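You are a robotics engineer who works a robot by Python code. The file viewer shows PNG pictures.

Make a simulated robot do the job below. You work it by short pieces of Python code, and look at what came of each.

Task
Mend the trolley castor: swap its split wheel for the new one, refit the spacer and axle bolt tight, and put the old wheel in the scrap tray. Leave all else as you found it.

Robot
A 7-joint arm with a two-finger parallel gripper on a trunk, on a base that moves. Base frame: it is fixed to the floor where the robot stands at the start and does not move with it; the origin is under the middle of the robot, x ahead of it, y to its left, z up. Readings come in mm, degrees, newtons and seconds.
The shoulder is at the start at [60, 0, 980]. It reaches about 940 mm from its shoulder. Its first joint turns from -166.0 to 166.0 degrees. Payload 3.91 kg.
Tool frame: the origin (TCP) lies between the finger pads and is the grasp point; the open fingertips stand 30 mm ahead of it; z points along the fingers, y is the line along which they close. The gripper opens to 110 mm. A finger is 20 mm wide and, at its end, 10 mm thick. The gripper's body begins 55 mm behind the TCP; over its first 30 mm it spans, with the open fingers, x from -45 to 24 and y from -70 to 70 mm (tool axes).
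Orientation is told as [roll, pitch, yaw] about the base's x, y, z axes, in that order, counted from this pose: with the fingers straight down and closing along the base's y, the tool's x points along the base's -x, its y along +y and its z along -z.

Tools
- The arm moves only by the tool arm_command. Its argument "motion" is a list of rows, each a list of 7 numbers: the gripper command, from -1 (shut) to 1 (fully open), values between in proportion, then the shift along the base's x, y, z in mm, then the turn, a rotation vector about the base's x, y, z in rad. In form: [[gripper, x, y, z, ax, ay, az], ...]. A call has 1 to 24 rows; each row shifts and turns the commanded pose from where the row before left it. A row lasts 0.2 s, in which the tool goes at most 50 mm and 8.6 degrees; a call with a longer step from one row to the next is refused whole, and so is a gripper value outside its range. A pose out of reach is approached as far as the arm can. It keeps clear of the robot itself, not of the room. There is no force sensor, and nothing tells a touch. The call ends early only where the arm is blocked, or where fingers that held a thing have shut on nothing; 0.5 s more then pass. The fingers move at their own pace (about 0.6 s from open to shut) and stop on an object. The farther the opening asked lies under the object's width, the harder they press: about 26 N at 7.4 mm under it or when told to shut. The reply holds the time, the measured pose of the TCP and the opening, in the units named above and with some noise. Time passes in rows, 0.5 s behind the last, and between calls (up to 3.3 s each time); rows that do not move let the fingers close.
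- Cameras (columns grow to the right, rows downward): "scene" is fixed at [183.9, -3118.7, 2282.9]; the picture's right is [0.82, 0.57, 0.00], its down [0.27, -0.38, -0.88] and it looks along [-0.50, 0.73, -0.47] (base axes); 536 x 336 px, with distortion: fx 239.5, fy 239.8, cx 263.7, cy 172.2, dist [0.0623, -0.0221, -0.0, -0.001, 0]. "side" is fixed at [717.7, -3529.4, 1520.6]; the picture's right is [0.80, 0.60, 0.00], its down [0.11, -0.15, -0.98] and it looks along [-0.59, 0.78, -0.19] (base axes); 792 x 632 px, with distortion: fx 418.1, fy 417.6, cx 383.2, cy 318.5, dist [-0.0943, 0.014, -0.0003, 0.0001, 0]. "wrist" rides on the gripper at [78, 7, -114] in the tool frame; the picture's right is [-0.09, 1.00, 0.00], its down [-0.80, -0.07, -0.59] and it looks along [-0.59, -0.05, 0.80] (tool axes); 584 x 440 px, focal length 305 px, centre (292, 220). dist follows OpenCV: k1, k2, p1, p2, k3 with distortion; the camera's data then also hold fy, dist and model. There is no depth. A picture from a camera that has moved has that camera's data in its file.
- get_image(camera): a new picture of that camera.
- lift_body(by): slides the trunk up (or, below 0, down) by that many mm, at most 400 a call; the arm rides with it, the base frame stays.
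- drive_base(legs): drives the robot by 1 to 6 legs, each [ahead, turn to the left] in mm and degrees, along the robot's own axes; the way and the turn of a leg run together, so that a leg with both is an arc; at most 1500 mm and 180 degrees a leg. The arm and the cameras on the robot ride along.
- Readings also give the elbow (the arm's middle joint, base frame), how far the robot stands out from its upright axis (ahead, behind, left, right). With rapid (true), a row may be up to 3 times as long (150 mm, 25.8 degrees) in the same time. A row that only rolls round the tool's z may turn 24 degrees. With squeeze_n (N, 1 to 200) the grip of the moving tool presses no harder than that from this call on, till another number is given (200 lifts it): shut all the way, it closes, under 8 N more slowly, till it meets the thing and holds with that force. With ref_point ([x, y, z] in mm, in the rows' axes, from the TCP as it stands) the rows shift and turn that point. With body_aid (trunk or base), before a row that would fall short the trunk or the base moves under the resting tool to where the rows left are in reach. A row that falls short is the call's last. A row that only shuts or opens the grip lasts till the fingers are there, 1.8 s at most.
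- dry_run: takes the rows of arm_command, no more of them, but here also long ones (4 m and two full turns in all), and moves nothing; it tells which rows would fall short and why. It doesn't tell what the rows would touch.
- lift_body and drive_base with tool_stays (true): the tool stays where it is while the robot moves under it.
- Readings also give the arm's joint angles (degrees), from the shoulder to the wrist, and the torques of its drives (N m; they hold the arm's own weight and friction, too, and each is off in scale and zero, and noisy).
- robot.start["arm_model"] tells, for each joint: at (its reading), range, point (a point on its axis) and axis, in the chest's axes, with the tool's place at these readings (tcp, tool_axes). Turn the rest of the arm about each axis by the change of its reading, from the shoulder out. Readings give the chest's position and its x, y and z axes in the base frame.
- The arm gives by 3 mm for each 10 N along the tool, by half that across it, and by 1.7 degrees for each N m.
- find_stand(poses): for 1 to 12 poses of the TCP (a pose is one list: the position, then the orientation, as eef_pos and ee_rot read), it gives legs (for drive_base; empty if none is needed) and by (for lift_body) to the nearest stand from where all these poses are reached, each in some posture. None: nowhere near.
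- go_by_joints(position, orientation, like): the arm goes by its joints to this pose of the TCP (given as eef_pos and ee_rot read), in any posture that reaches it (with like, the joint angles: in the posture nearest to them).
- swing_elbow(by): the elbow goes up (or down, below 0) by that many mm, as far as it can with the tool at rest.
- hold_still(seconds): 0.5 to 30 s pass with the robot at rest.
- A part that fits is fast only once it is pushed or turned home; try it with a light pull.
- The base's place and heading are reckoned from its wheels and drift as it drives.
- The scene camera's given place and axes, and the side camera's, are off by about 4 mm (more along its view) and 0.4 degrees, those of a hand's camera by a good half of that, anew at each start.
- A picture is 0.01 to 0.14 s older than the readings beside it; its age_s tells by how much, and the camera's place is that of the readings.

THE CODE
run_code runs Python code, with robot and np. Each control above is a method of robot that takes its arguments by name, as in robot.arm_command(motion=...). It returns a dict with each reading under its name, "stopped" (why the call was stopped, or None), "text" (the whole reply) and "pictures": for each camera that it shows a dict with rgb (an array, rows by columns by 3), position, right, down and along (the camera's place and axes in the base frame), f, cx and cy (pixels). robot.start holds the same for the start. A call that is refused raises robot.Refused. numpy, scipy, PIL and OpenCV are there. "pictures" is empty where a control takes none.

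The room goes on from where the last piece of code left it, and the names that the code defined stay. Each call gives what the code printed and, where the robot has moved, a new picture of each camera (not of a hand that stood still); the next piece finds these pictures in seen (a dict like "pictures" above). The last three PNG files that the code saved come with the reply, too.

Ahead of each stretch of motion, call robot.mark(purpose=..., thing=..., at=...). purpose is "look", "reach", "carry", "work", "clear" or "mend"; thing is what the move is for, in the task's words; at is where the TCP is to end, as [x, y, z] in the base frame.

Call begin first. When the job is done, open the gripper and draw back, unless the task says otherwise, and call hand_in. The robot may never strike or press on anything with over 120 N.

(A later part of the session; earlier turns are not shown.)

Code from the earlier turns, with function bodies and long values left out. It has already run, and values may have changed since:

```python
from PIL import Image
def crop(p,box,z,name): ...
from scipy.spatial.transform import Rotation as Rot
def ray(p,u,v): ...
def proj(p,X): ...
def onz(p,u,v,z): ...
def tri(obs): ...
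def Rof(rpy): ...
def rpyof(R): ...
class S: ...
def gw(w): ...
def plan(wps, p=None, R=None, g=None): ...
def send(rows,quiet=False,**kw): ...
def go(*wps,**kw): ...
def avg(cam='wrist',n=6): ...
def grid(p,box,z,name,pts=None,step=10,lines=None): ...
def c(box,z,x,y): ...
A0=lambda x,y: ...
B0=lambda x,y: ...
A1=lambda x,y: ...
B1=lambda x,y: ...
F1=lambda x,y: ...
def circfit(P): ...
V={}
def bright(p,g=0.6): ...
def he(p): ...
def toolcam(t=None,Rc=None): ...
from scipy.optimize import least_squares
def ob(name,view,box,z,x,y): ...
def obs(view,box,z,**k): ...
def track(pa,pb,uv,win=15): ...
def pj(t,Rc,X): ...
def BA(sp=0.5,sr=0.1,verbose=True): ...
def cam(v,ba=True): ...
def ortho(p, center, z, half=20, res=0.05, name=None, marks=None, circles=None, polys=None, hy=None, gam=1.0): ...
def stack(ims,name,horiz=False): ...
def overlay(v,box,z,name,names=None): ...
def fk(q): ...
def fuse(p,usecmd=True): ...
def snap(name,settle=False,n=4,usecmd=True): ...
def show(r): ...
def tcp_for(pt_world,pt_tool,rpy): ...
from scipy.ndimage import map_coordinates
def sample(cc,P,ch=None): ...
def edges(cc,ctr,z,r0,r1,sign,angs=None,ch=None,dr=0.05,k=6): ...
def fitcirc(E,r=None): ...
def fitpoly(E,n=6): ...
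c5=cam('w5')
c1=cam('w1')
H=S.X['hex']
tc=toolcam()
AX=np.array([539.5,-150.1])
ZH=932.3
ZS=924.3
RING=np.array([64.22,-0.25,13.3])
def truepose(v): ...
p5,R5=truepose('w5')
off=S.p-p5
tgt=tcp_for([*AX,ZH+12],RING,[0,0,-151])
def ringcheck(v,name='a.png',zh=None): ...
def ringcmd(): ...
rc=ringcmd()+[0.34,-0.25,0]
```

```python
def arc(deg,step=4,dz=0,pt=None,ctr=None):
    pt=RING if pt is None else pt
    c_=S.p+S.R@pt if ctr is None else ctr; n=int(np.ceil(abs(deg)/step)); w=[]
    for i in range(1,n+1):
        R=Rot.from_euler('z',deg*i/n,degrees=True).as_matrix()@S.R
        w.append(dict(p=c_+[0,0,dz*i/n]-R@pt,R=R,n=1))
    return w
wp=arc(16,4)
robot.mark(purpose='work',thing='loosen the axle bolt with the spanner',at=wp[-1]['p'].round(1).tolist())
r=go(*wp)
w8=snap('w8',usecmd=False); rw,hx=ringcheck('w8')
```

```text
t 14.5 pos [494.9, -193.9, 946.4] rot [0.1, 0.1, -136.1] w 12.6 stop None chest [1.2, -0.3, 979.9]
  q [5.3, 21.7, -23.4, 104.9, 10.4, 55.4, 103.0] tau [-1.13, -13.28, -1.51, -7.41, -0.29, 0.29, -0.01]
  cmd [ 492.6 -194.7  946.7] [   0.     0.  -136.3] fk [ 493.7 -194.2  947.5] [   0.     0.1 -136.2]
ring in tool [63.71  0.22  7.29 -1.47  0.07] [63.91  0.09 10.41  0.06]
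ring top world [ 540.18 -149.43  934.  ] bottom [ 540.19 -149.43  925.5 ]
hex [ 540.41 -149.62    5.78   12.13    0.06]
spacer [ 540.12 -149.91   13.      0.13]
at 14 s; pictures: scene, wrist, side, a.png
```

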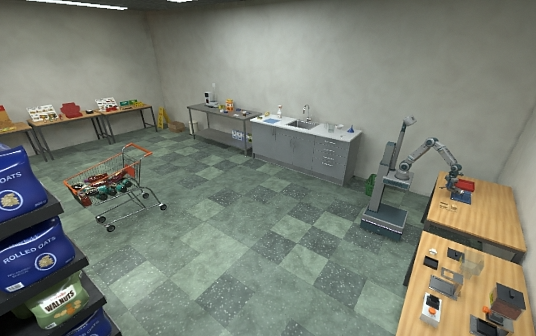

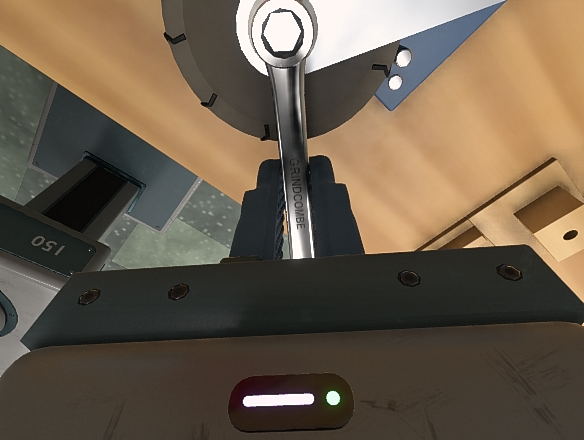

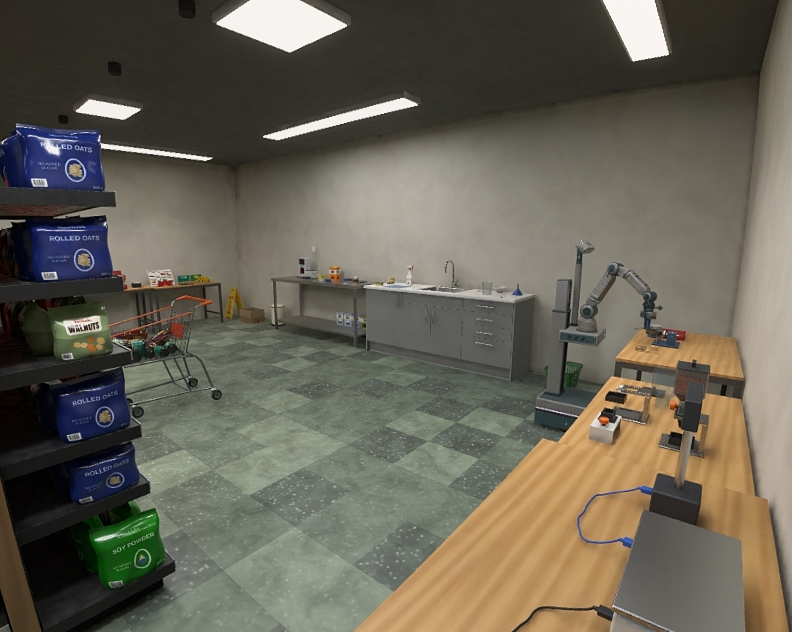

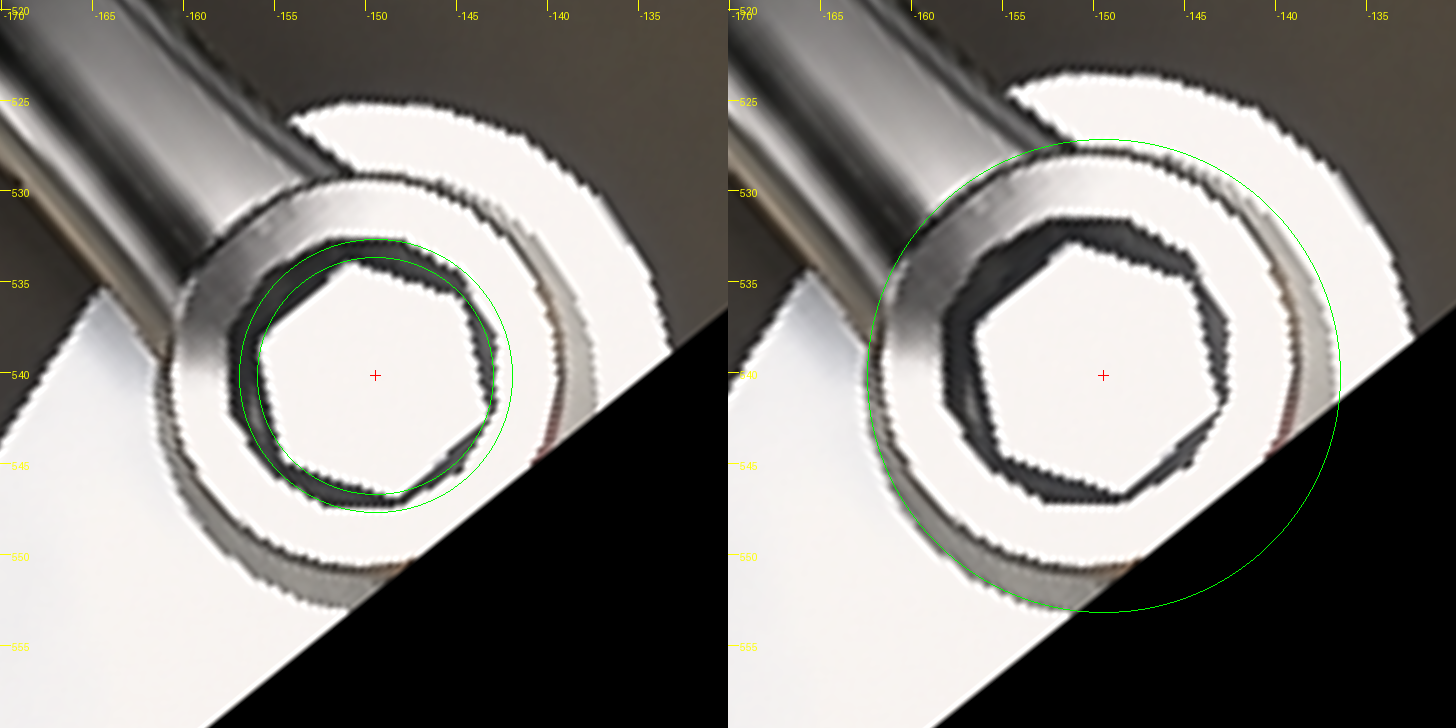

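```python
wp=arc(44,6)
robot.mark(purpose='work',thing='loosen the axle bolt with the spanner',at=wp[-1]['p'].round(1).tolist())
r=go(*wp)
w9=snap('w9',usecmd=False); rw,hx=ringcheck('w9')
```

```text
t 16.5 pos [536.3, -214.3, 948.8] rot [-0.1, 0.0, -92.4] w 12.6 stop None chest [1.2, -0.3, 979.9]
  q [13.7, 27.3, -14.1, 94.6, 7.5, 59.1, 62.1] tau [-0.59, -17.42, -1.01, -7.91, -0.18, 0.3, -0.02]
  cmd [ 536.6 -214.3  946.7] [  0.    0.  -92.3] fk [ 536.8 -214.3  947.9] [ -0.1   0.  -92.3]
ring in tool [63.7  -0.24  6.75 -3.13  0.18] [63.92  0.27 10.33  0.11]
ring top world [ 539.03 -150.1   934.89] bottom [ 539.02 -150.09  926.39]
hex [ 539.58 -150.07    5.8    -4.48    0.05]
spacer [ 539.66 -150.01   13.      0.11]
at 16 s; pictures: scene, wrist, side, a.png
```

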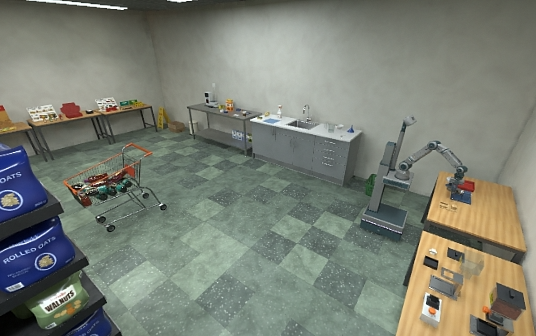

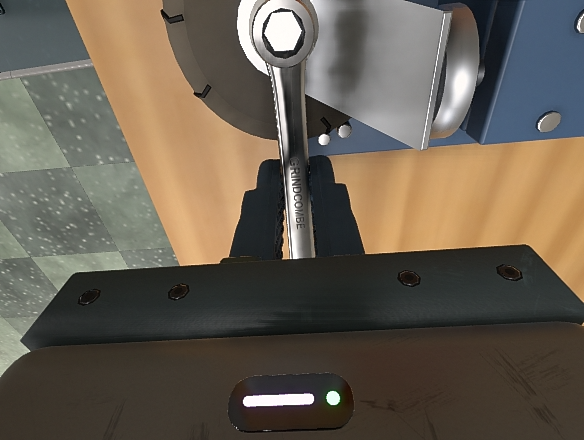

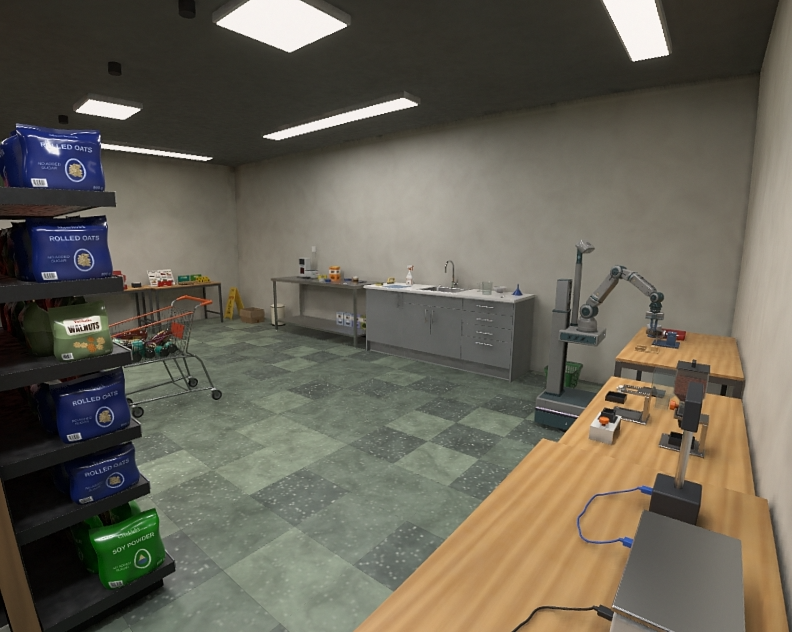

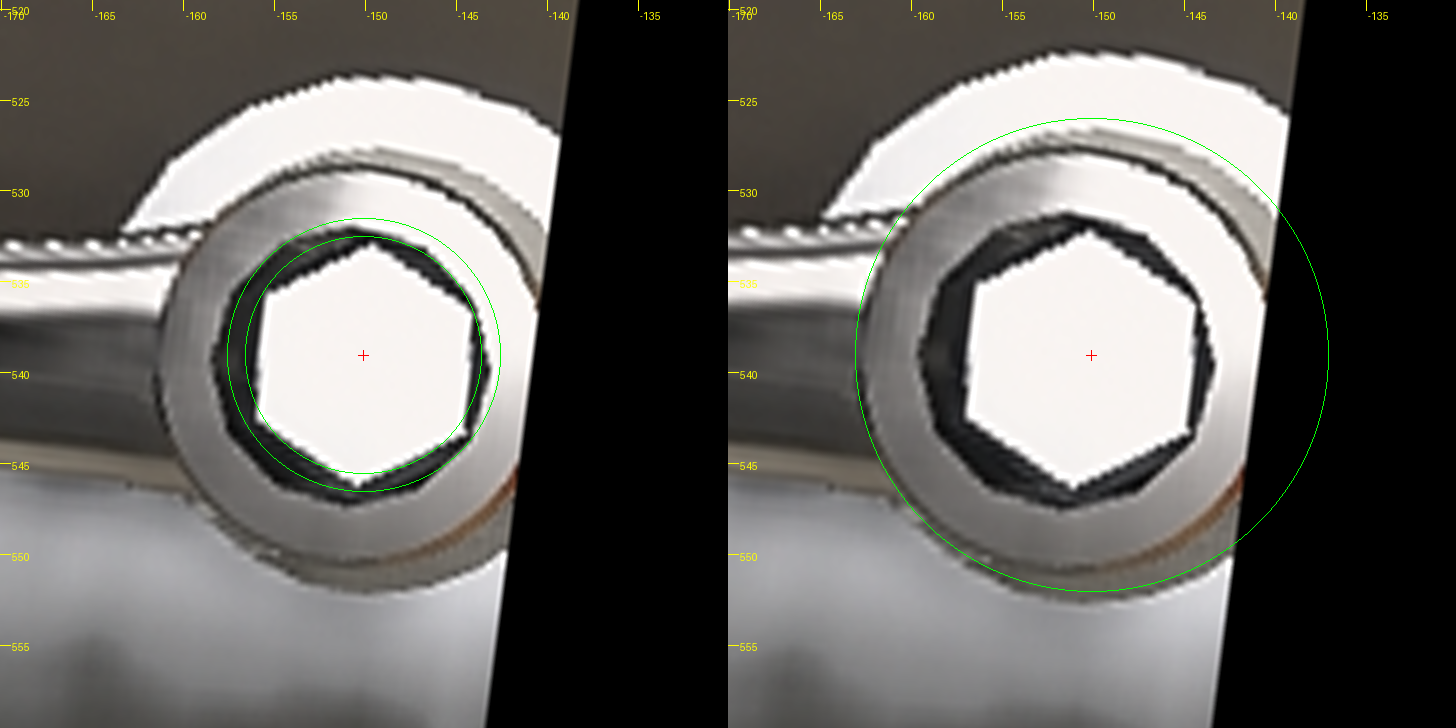

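```python
robot.mark(purpose='carry',thing='spanner back to its rails',at=[489,-417,864])
r=go(dict(p=S.p+[0,0,10],n=2),dict(p=S.p+[0,0,26],n=1))
w10=snap('w10'); rw,hx=ringcheck('w10')
```

```text
t 17.4 pos [536.6, -212.8, 973.9] rot [0.0, 0.1, -92.4] w 12.6 stop None chest [1.1, -0.4, 979.8]
  q [13.5, 25.6, -14.4, 92.7, 7.1, 62.7, 62.5] tau [-1.02, -16.26, -0.65, -8.71, -0.1, 0.1, 0.03]
  cmd [ 536.6 -214.3  972.7] [  0.    0.  -92.3] fk [ 536.1 -213.7  974. ] [ -0.1   0.2 -92.3]
ring in tool [63.73  0.21  7.27 -0.46  0.12] [63.91  0.18 10.36  0.09]
ring top world [ 538.69 -149.41  960.48] bottom [ 538.69 -149.39  951.98]
hex [ 539.78 -150.03    5.68   -2.59    0.06]
spacer [ 539.66 -149.75   13.      0.25]
at 17 s; pictures: scene, wrist, side, a.png
```

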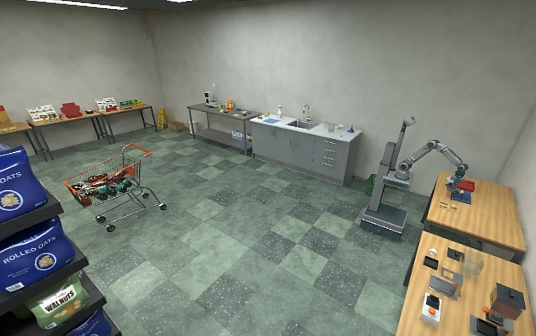

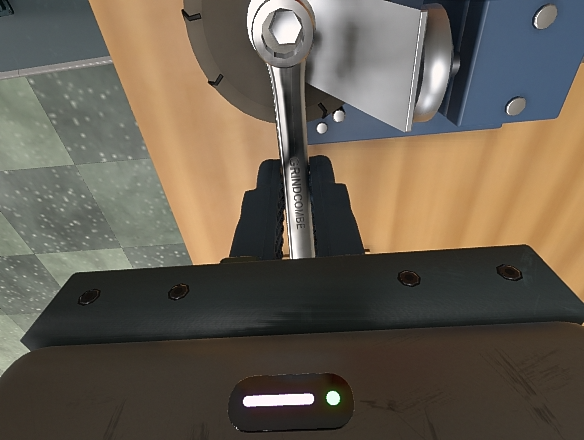

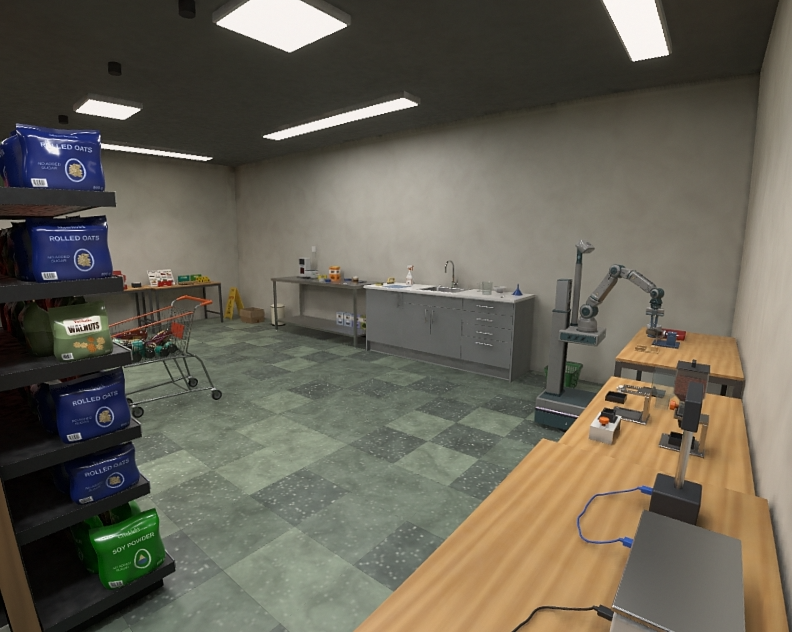

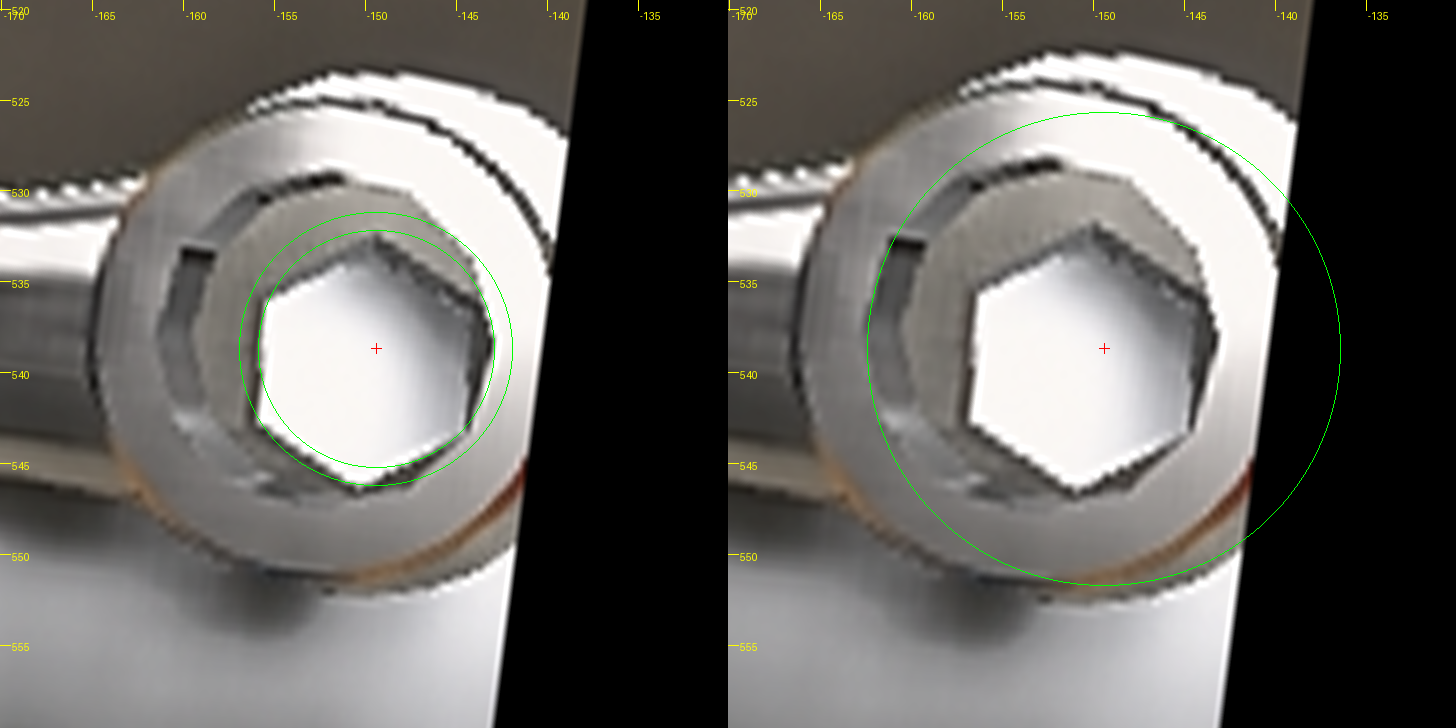

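```python
r=go(dict(p=[515,-300,960]),dict(p=[492,-405,900],rpy=[0,0,-93.2]),dict(p=[489,-417.5,876],n=1),dict(p=[489,-417.5,864.5],n=2))
w11=snap('w11')
robot.mark(purpose='clear',thing='spanner',at=[489,-417.5,900])
r=go(dict(w=30,n=1))
w12=snap('w12')
stack([ortho(cam(k),(490,-430),846,half=20,hy=95,res=0.125) for k in ('w2','w11','w12')],'a.png')
```

```text
t 19.7 pos [489.6, -416.5, 864.8] rot [0.1, 0.1, -93.4] w 12.6 stop None chest [-0.1, -0.0, 979.3]
  q [35.5, 43.5, -13.8, 81.1, 11.6, 56.8, 41.3] tau [-1.05, -21.35, -0.88, -7.68, -0.05, 0.02, 0.06]
  cmd [ 489.  -417.5  864.5] [  0.    0.  -93.2] fk [ 488.7 -416.   864.5] [  0.1   0.2 -93.3]
t 20.3 pos [489.8, -416.3, 865.0] rot [0.2, 0.1, -93.4] w 30.7 stop None chest [-0.2, 0.1, 979.3]
  q [35.5, 43.5, -13.8, 81.0, 11.6, 56.8, 41.3] tau [-0.56, -20.54, -0.98, -7.44, -0.04, 0.1, -0.02]
  cmd [ 489.  -417.5  864.5] [  0.    0.  -93.2] fk [ 489.2 -416.4  865.1] [  0.2   0.1 -93.3]
at 20 s; pictures: scene, wrist, side, a.png
```

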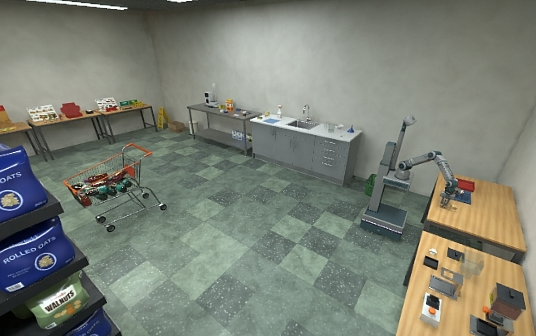

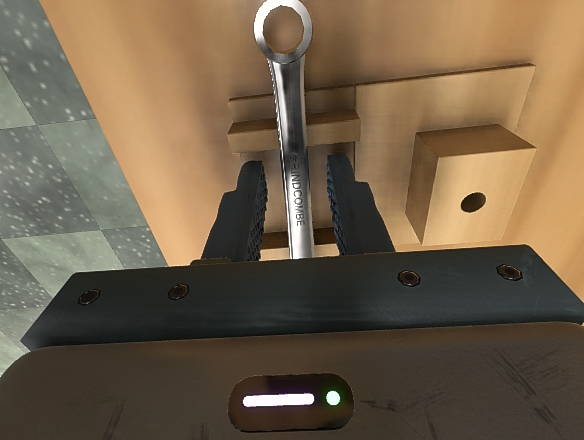

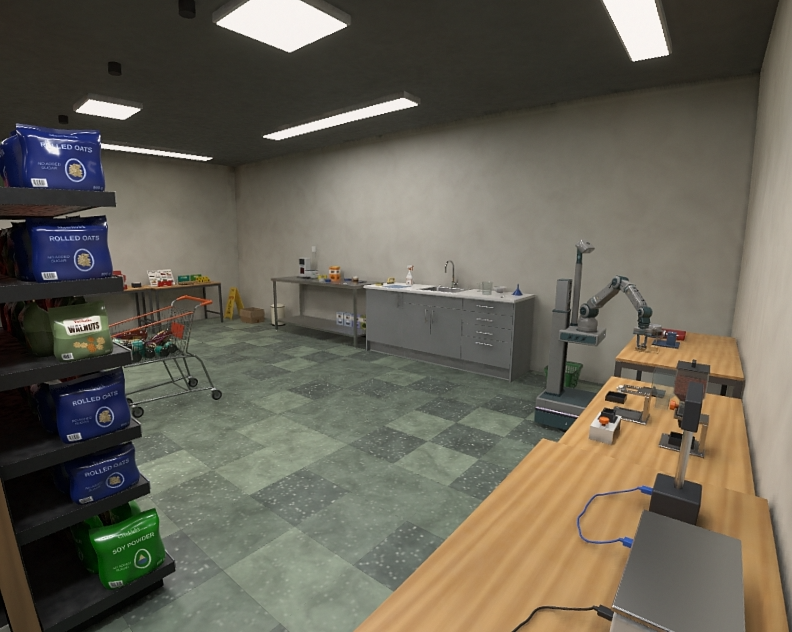

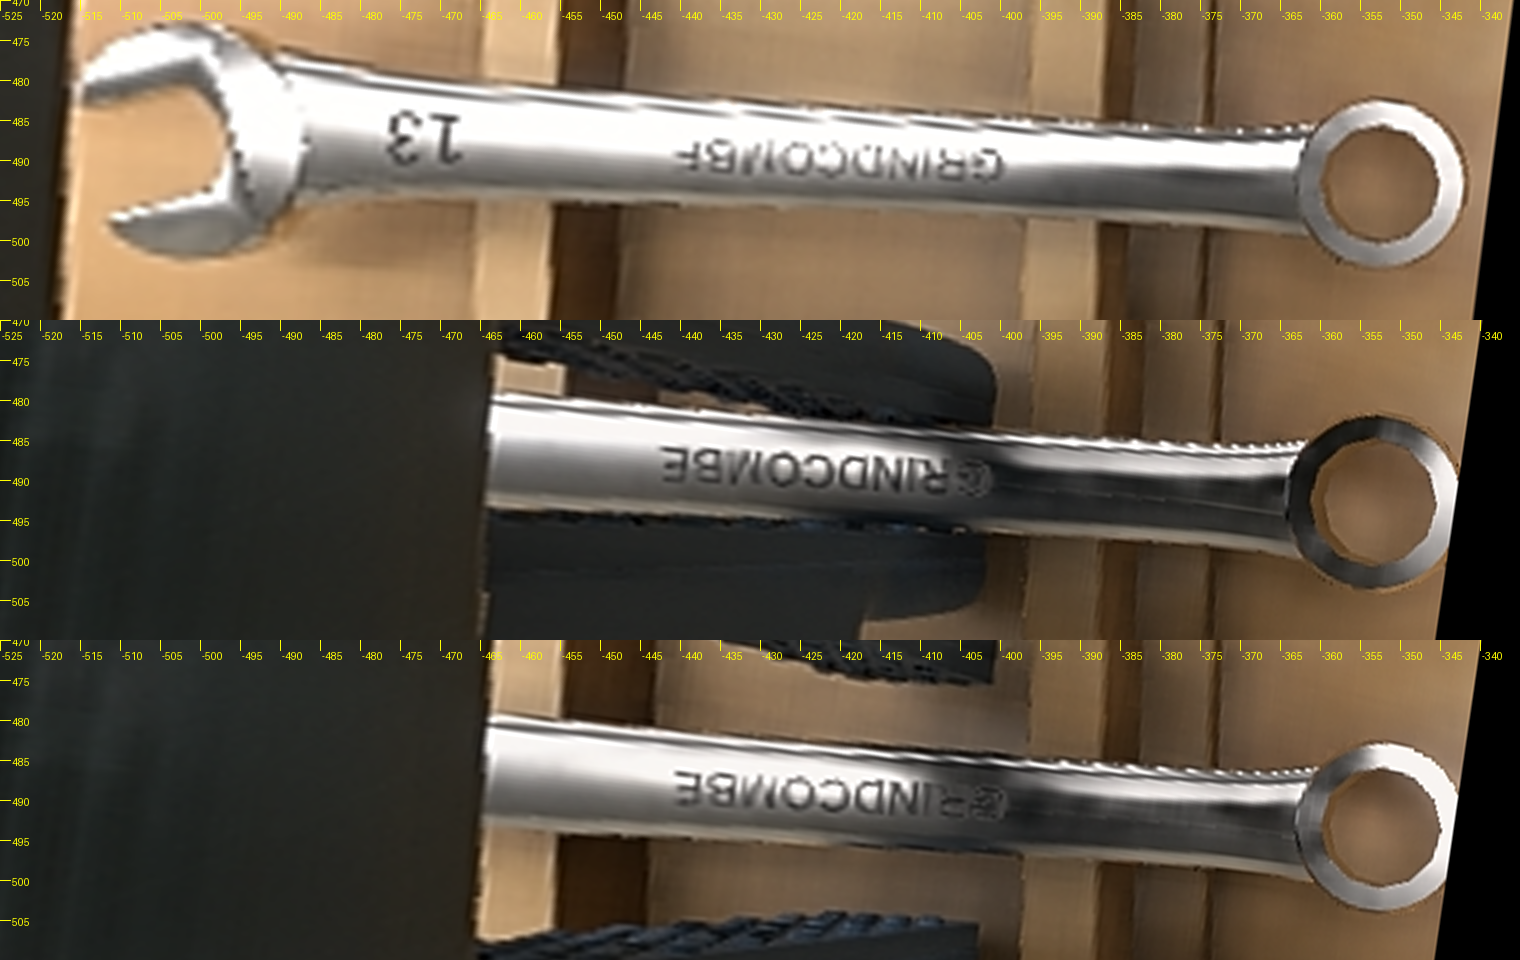

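```python
rows=plan([dict(p=S.p+[0,0,30]),dict(p=[505,-330,975],rpy=[0,0,-123]),dict(p=[536,-160,985],rpy=[0,0,-177]),dict(p=[539,-150.3,972],rpy=[0,0,-183.5],w=26)])
print(robot.dry_run(motion=rows)['text'])
robot.mark(purpose='reach',thing='axle bolt',at=[539.5,-150.1,956])
r=send(rows); print(r['text'])
w13=snap('w13'); c13=cam('w13')
crop(w13,(200,90,400,240),6,'a.png')
stack([ortho(c13,AX,z,half=20,res=0.055,circles=[(*AX,rr)],marks=[w13['eef']]) for z,rr in ((ZH,7.5),(ZS,13))],'b.png',True)
print(fitpoly(edges(c13,AX,ZH,4.5,7.8,0)),fitcirc(edges(c13,AX,ZS,11.5,14.5,0)))
```

```text
every row is in reach
t 23.6 pos [540.0, -148.0, 972.0] rot [0.0, -0.1, 176.1] w 25.5 stop None chest [-0.1, 0.4, 979.3]
  q [-8.2, 25.6, -33.9, 97.3, 15.9, 62.0, 153.2] tau [-0.56, -14.52, -2.28, -7.96, -0.11, -0.01, -0.04]
  cmd [ 539.  -150.3  972. ] [  0.    0.  176.5] fk [ 538.9 -150.7  971.6] [ -0.1  -0.  176.1]
clock: 23.6
eef_pos: [540.0, -148.0, 972.0]
ee_rot: [0.0, -0.1, 176.1]
grip_width: 25.5
joint angles: [-8.2, 25.6, -33.9, 97.3, 15.9, 62.0, 153.2]
joint torques: [-0.56, -14.52, -2.28, -7.96, -0.11, -0.01, -0.04]
elbow: [254.3, 9.9, 1312.4]
joints allow a turn about the tool's z of: [60.0, -360.0]
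trunk travel left (down, up): [-425.0, 185.0]
robot x, y, heading: [-1.8, 1.4, 0.1]
stands out: [643.0, 250.0, 258.0, 258.0]
chest position: [-0.1, 0.4, 979.3]
chest axes: [[1.0, 0.0, -0.0003], [0.0, 1.0, -0.0002], [0.0003, 0.0002, 1.0]]
[ 539.94 -150.07    5.97   -5.18    0.13] [ 539.3  -150.43   13.79    0.27]
at 24 s; pictures: scene, wrist, side, a.png, b.png
```

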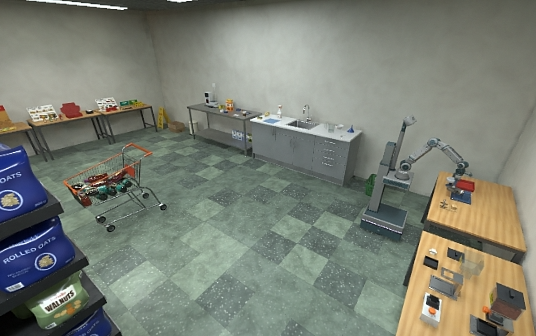

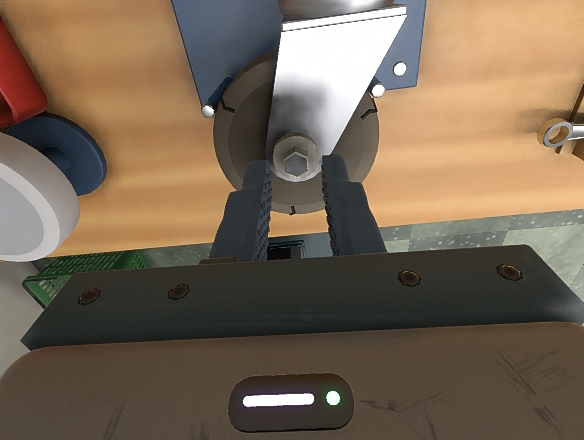

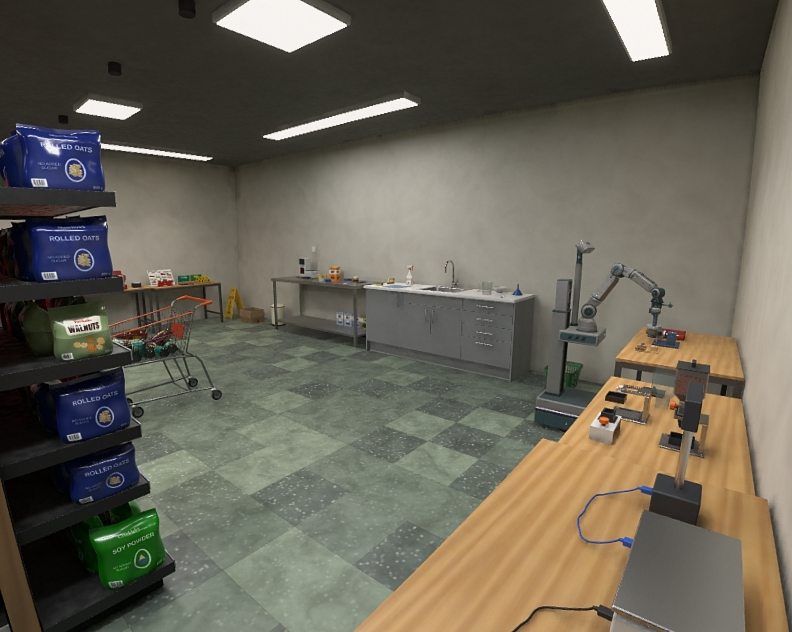

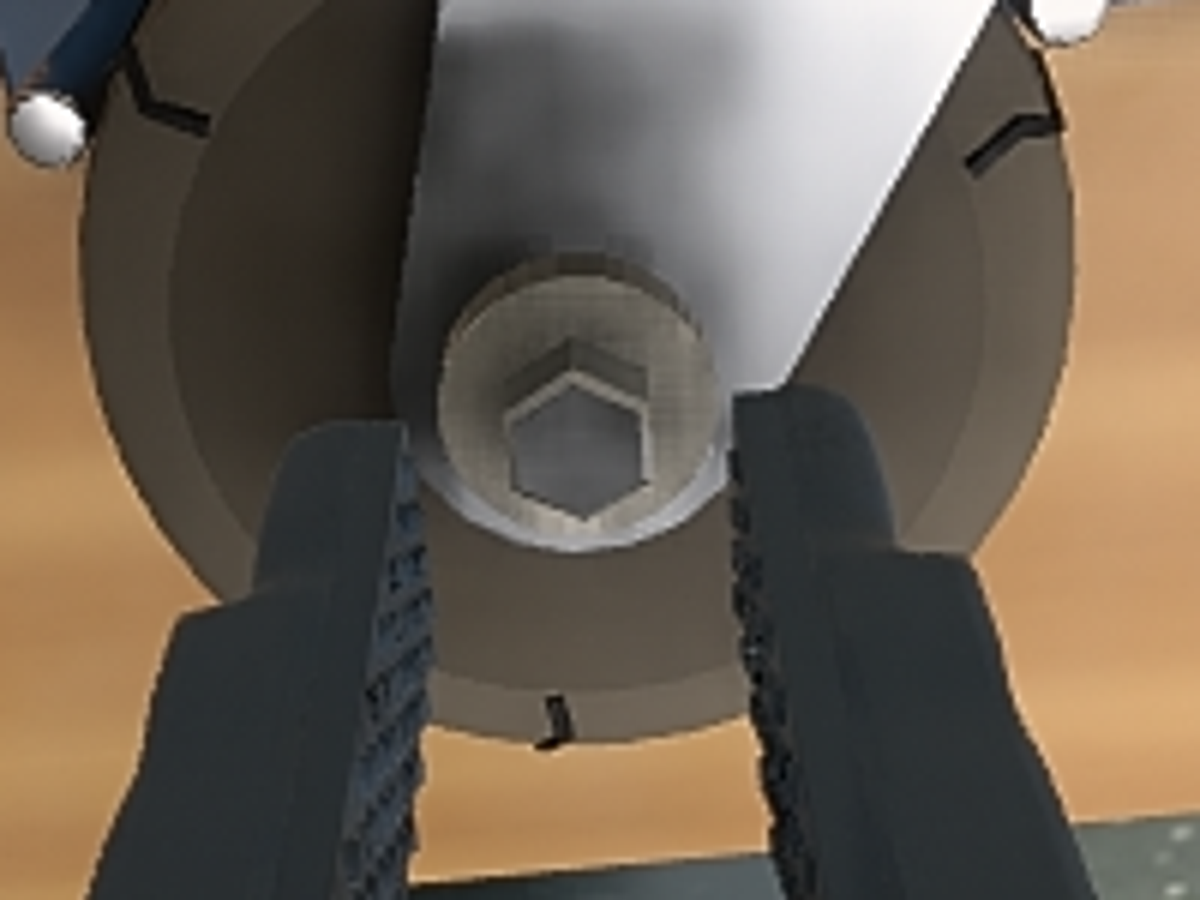

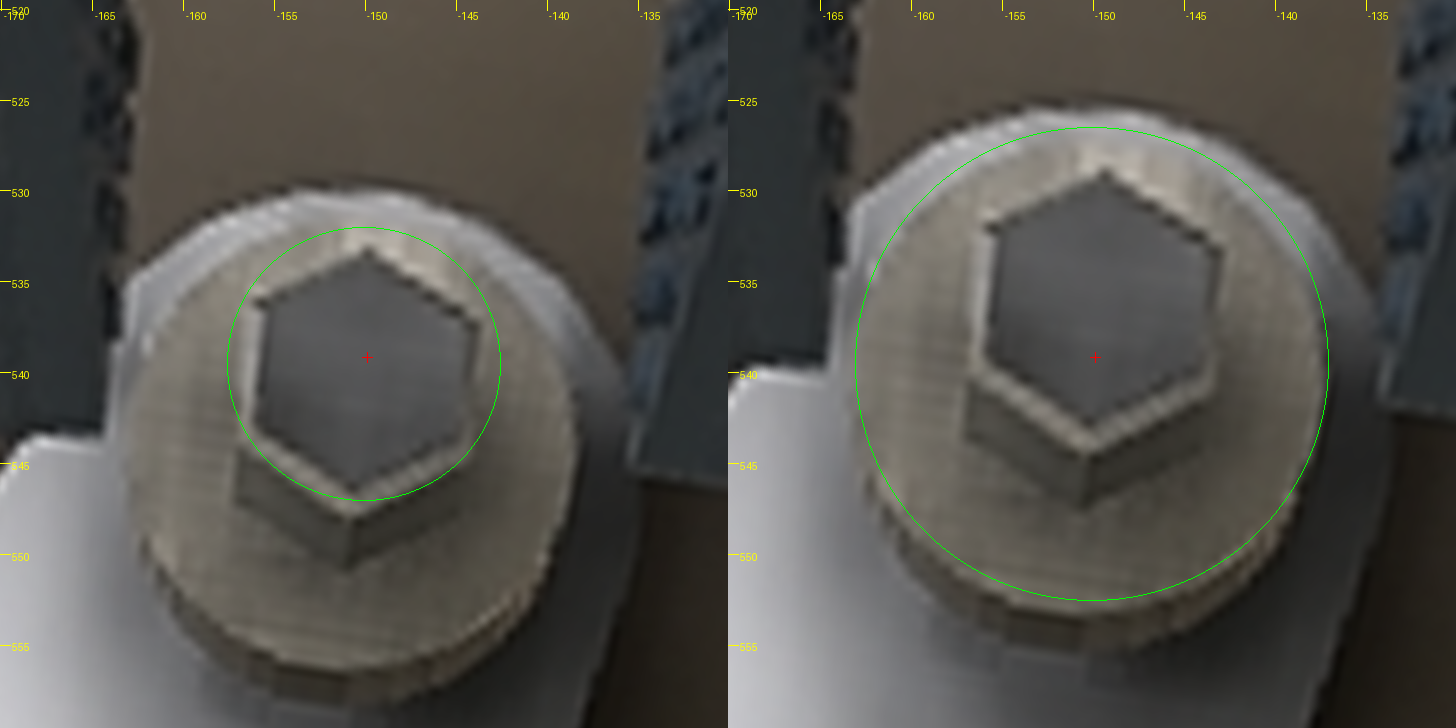

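```python
obs('w13',(200,90),6,crack4=(972,170),crack2=(555,697),crack5=(208,127),pin2=(47,130),hex=(577,453))
obs('w1',(325,0),9,crack5=(1022,921),pin2=(1180,880))
overlay('w13',(330,0,584,170),5,'a.png')
crop(w13,(0,0,160,280),4,'b.png')
```

```text
screw 349 351
pcorner 427 440
ring 1140 680
board0 1132 770
crack4 155 600
pin1 237 460
at 24 s; pictures: a.png, b.png
```

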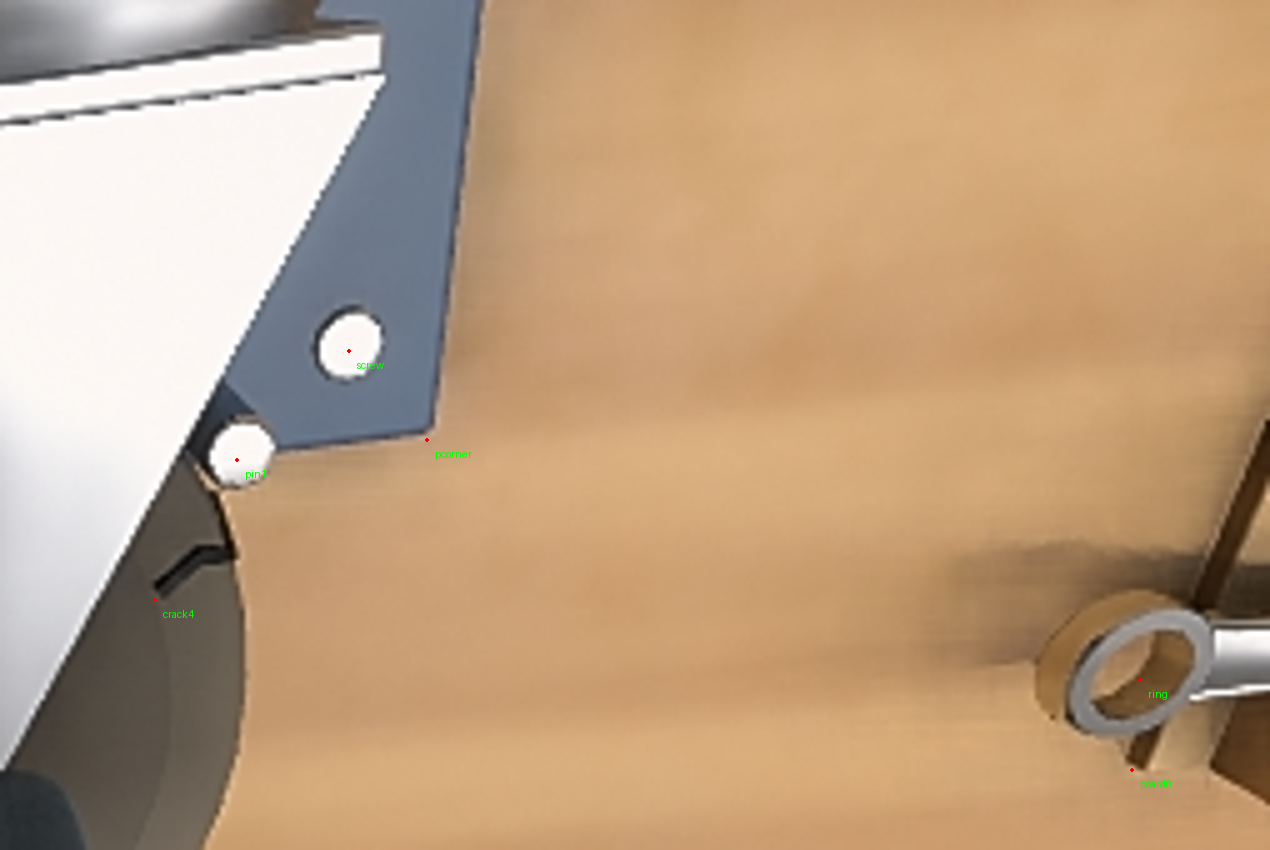

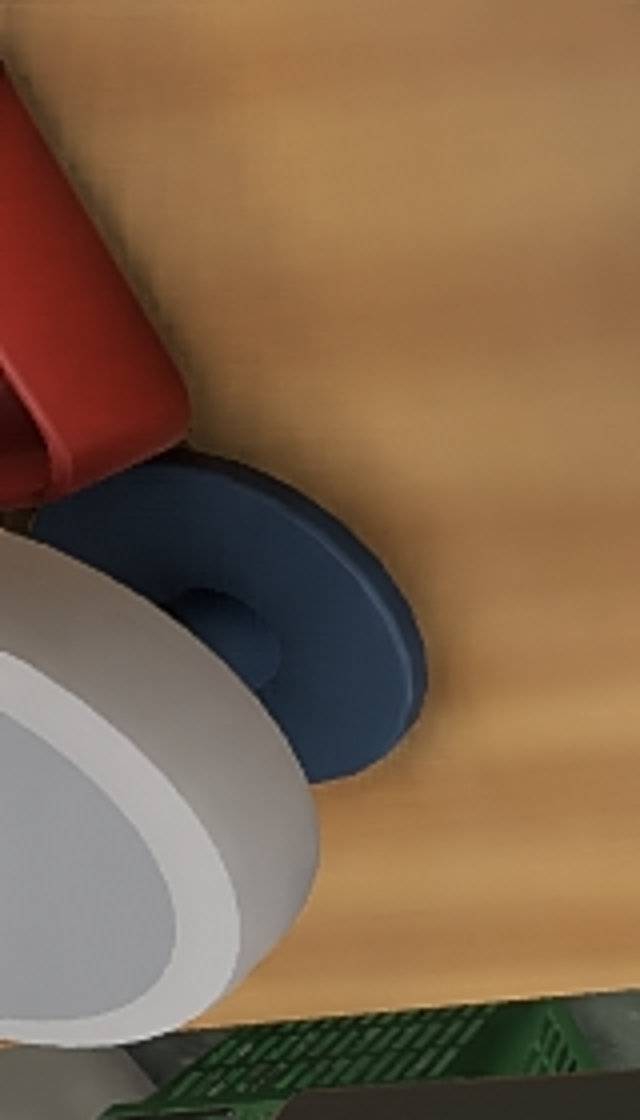

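```python
obs('w13',(330,0),5,screw=(350,346),pcorner=(433,432),pin1=(242,454))
BA(0.5,0.1,False)
for n in ('hex','pin1','pin2','crack1','crack4','crack5','hole','screw'): print(n,S.X[n])
p13,R13=truepose('w13'); print(p13,rpyof(R13)); c13=cam('w13'); c0=cam('w0')
for z in (908,912,916):
    print(z,circfit([onz(c13,x/4,y/4,z) for x,y in [(0,712),(100,790),(160,875),(177,935),(150,1000),(60,1021),(0,1016)]]),onz(c0,490+692/8,170+664/8,z))
AX=S.X['hex'][:2].copy(); ZH=S.X['hex'][2]
d=np.r_[AX,ZH-5.6+30]-p13; print(d)
assert np.linalg.norm(d[:2])<2
r=go(dict(p=S.p+d,rpy=[0,0,-184.2],n=2))
w14=snap('w14')
r=go(dict(w=0,n=1))
w15=snap('w15')
def closeups(ks,name='a.png',box=(250,130,350,230),z=5):
    stack([Image.fromarray(bright(V[k],0.8)['rgb']).crop(box).resize((int((box[2]-box[0])*z),int((box[3]-box[1])*z)),Image.BICUBIC) for k in ks],name,True)
closeups(['w14','w15'],z=7)
```

```text
t [  74.31    4.51 -109.3 ] rot [ 0.06 -0.02 -0.03] fing [ 9.78  0.99 29.79] sd [0.37 0.27 0.8  0.08 0.1  0.07 0.08 0.14 0.7 ] cost 30.962883174881586
hex [ 539.71 -150.14  932.24]
pin1 [ 563.65 -199.19  904.29]
pin2 [ 566.93 -102.95  904.  ]
crack1 [ 503.55 -167.92  912.04]
crack4 [ 552.37 -188.72  911.64]
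crack5 [ 567.01 -120.14  911.73]
hole [ 569.97 -431.04  856.08]
screw [ 556.84 -231.05  833.62]
[ 538.85 -149.7   971.8 ] [ -0.08  -0.08 176.21]
908 (array([524.91,  73.8 ]), np.float64(39.763502089341266), np.float64(0.5383990045739141)) [533.41  77.53 908.  ]
912 (array([526.94,  68.41]), np.float64(38.84401956526364), np.float64(0.5259491837656306)) [529.32  72.84 912.  ]
916 (array([528.98,  63.02]), np.float64(37.92453704120441), np.float64(0.5134993629571525)) [525.22  68.15 916.  ]
[  0.85  -0.44 -15.16]
t 24.3 pos [541.1, -151.0, 957.1] rot [-0.1, -0.1, 175.8] w 25.5 stop None chest [-0.2, 0.2, 979.3]
  q [-7.9, 26.7, -33.6, 98.3, 16.7, 60.1, 152.9] tau [-0.18, -14.58, -2.14, -7.48, 0.02, 0.0, -0.06]
  cmd [ 539.9 -150.7  956.8] [  0.    0.  175.8] fk [ 539.6 -151.2  957. ] [ -0.   -0.  175.8]
t 24.9 pos [541.2, -150.6, 957.0] rot [-0.1, -0.1, 175.9] w 13.5 stop None chest [-0.2, 0.3, 979.3]
  q [-7.9, 26.7, -33.5, 98.3, 16.8, 60.1, 152.9] tau [0.29, -15.31, -2.52, -7.38, -0.19, 0.04, -0.03]
  cmd [ 539.9 -150.7  956.8] [  0.    0.  175.8] fk [ 540.  -150.2  956.8] [ -0.2  -0.  175.8]
at 25 s; pictures: scene, wrist, side, a.png
```

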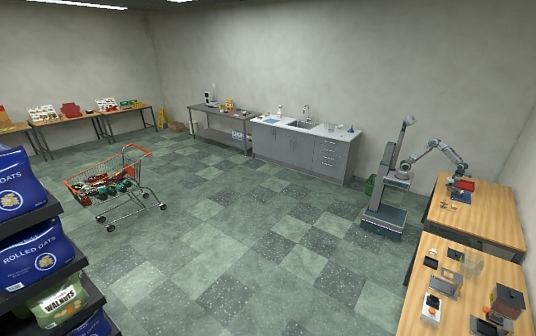

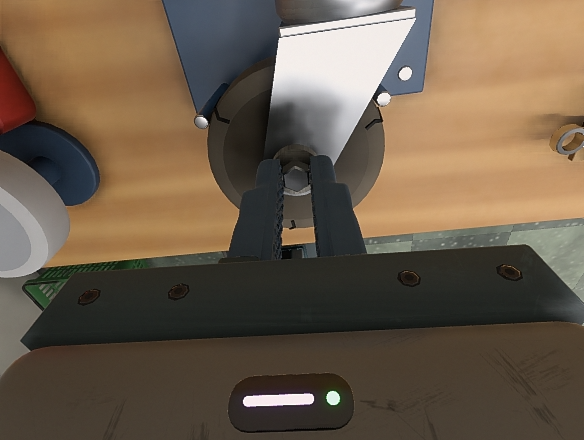

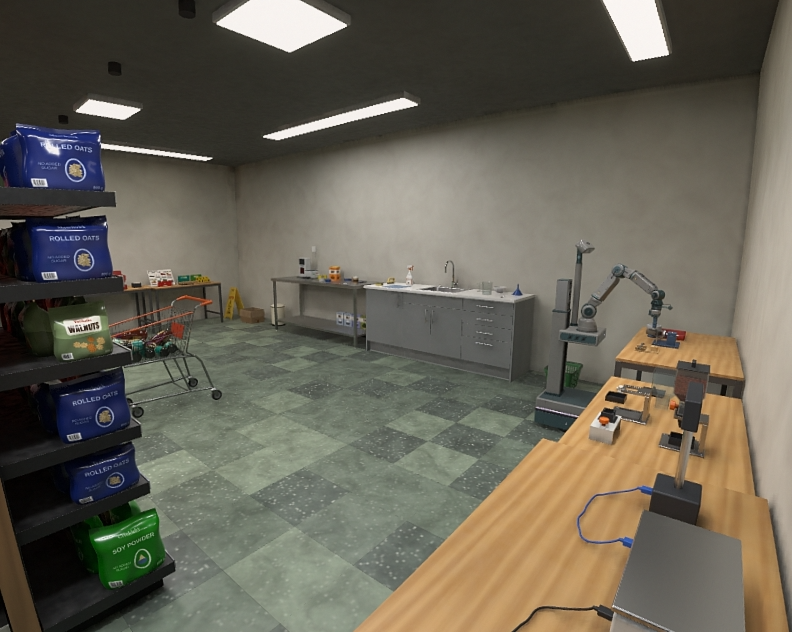

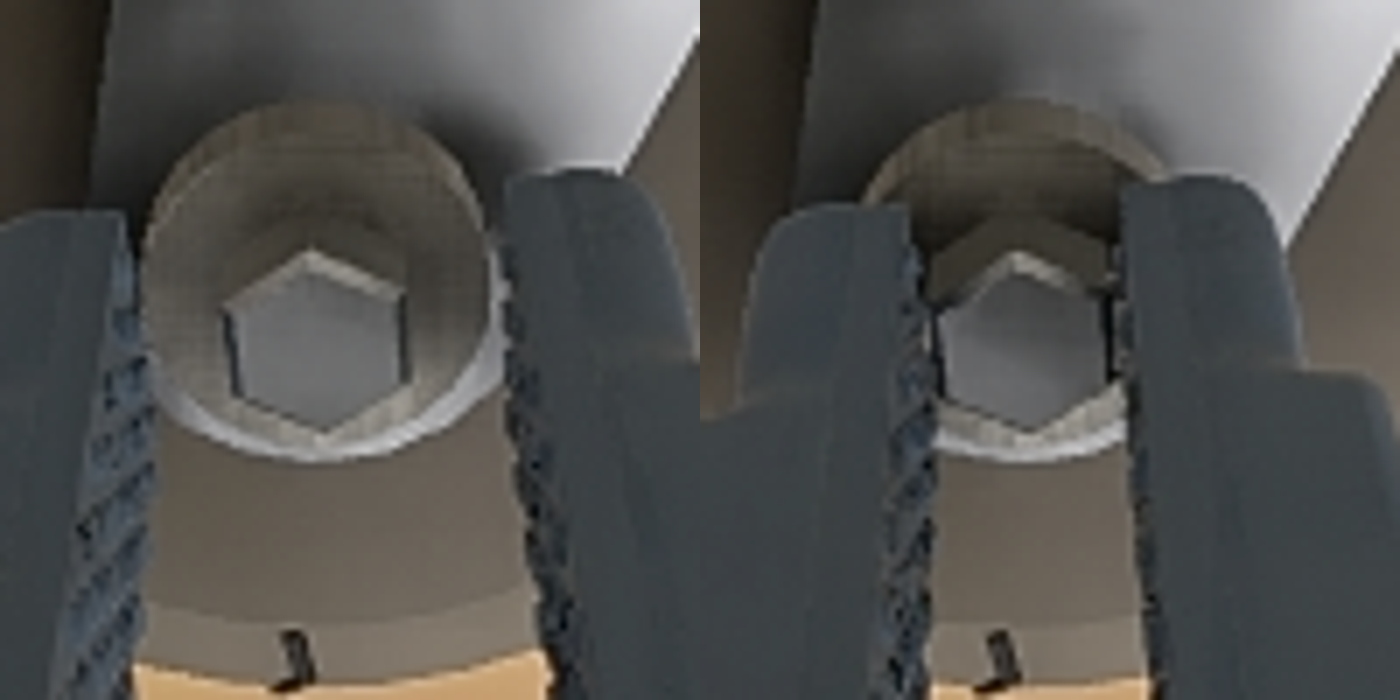

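```python
def roll(deg,step=20,dz=0,w=None):
    n=int(np.ceil(abs(deg)/step)); g=S.g if w is None else gw(w)
    return [[float(g),0.,0.,dz/n,0.,0.,float(np.radians(deg/n))] for i in range(n)]
print(robot.dry_run(motion=roll(300))['text'])
robot.mark(purpose='work',thing='unscrew the axle bolt',at=S.p.round(1).tolist())
r=send(roll(120)); snap('u1')
if r['grip_width']<14.2 and not r['stopped']:
    r=send(roll(180)); snap('u2'); print(r['text'])
    closeups(['w15','u1','u2'])
    crop(V['u1'],(0,0,584,280),2,'b.png')
```

```text
every row is in reach
t 26.6 pos [541.2, -150.5, 957.5] rot [0.0, -0.2, -63.9] w 13.5 stop None chest [-0.0, 0.3, 979.3]
  q [10.1, 23.5, -9.3, 98.5, 4.1, 58.3, 43.2] tau [-0.25, -15.19, -1.02, -7.27, -0.22, 0.42, -0.03]
  cmd [ 539.9 -150.7  956.8] [  0.    0.  -64.2] fk [ 539.1 -150.5  957.1] [ -0.1  -0.2 -64. ]
t 28.8 pos [539.6, -149.8, 958.0] rot [-0.1, 0.0, 116.0] w 13.5 stop None chest [-0.4, 0.1, 978.9]
  q [38.9, 25.5, 28.3, 98.4, -13.7, 59.4, -122.0] tau [-1.14, -14.12, 3.27, -6.39, 0.03, 0.05, -0.04]
  cmd [ 539.9 -150.7  956.8] [  0.    0.  115.8] fk [ 539.7 -150.   958. ] [ -0.1   0.1 116.1]
clock: 28.8
eef_pos: [539.6, -149.8, 958.0]
ee_rot: [-0.1, 0.0, 116.0]
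grip_width: 13.5
joint angles: [38.9, 25.5, 28.3, 98.4, -13.7, 59.4, -122.0]
joint torques: [-1.14, -14.12, 3.27, -6.39, 0.03, 0.05, -0.04]
elbow: [219.7, -109.7, 1310.5]
joints allow a turn about the tool's z of: [350.0, -90.0]
trunk travel left (down, up): [-425.0, 185.0]
robot x, y, heading: [-1.8, 1.4, 0.1]
stands out: [601.0, 250.0, 258.0, 258.0]
chest position: [-0.4, 0.1, 978.9]
chest axes: [[1.0, 0.0, 0.0001], [0.0, 1.0, 0.0], [-0.0001, 0.0, 1.0]]
at 29 s; pictures: scene, wrist, side, a.png, b.png
```

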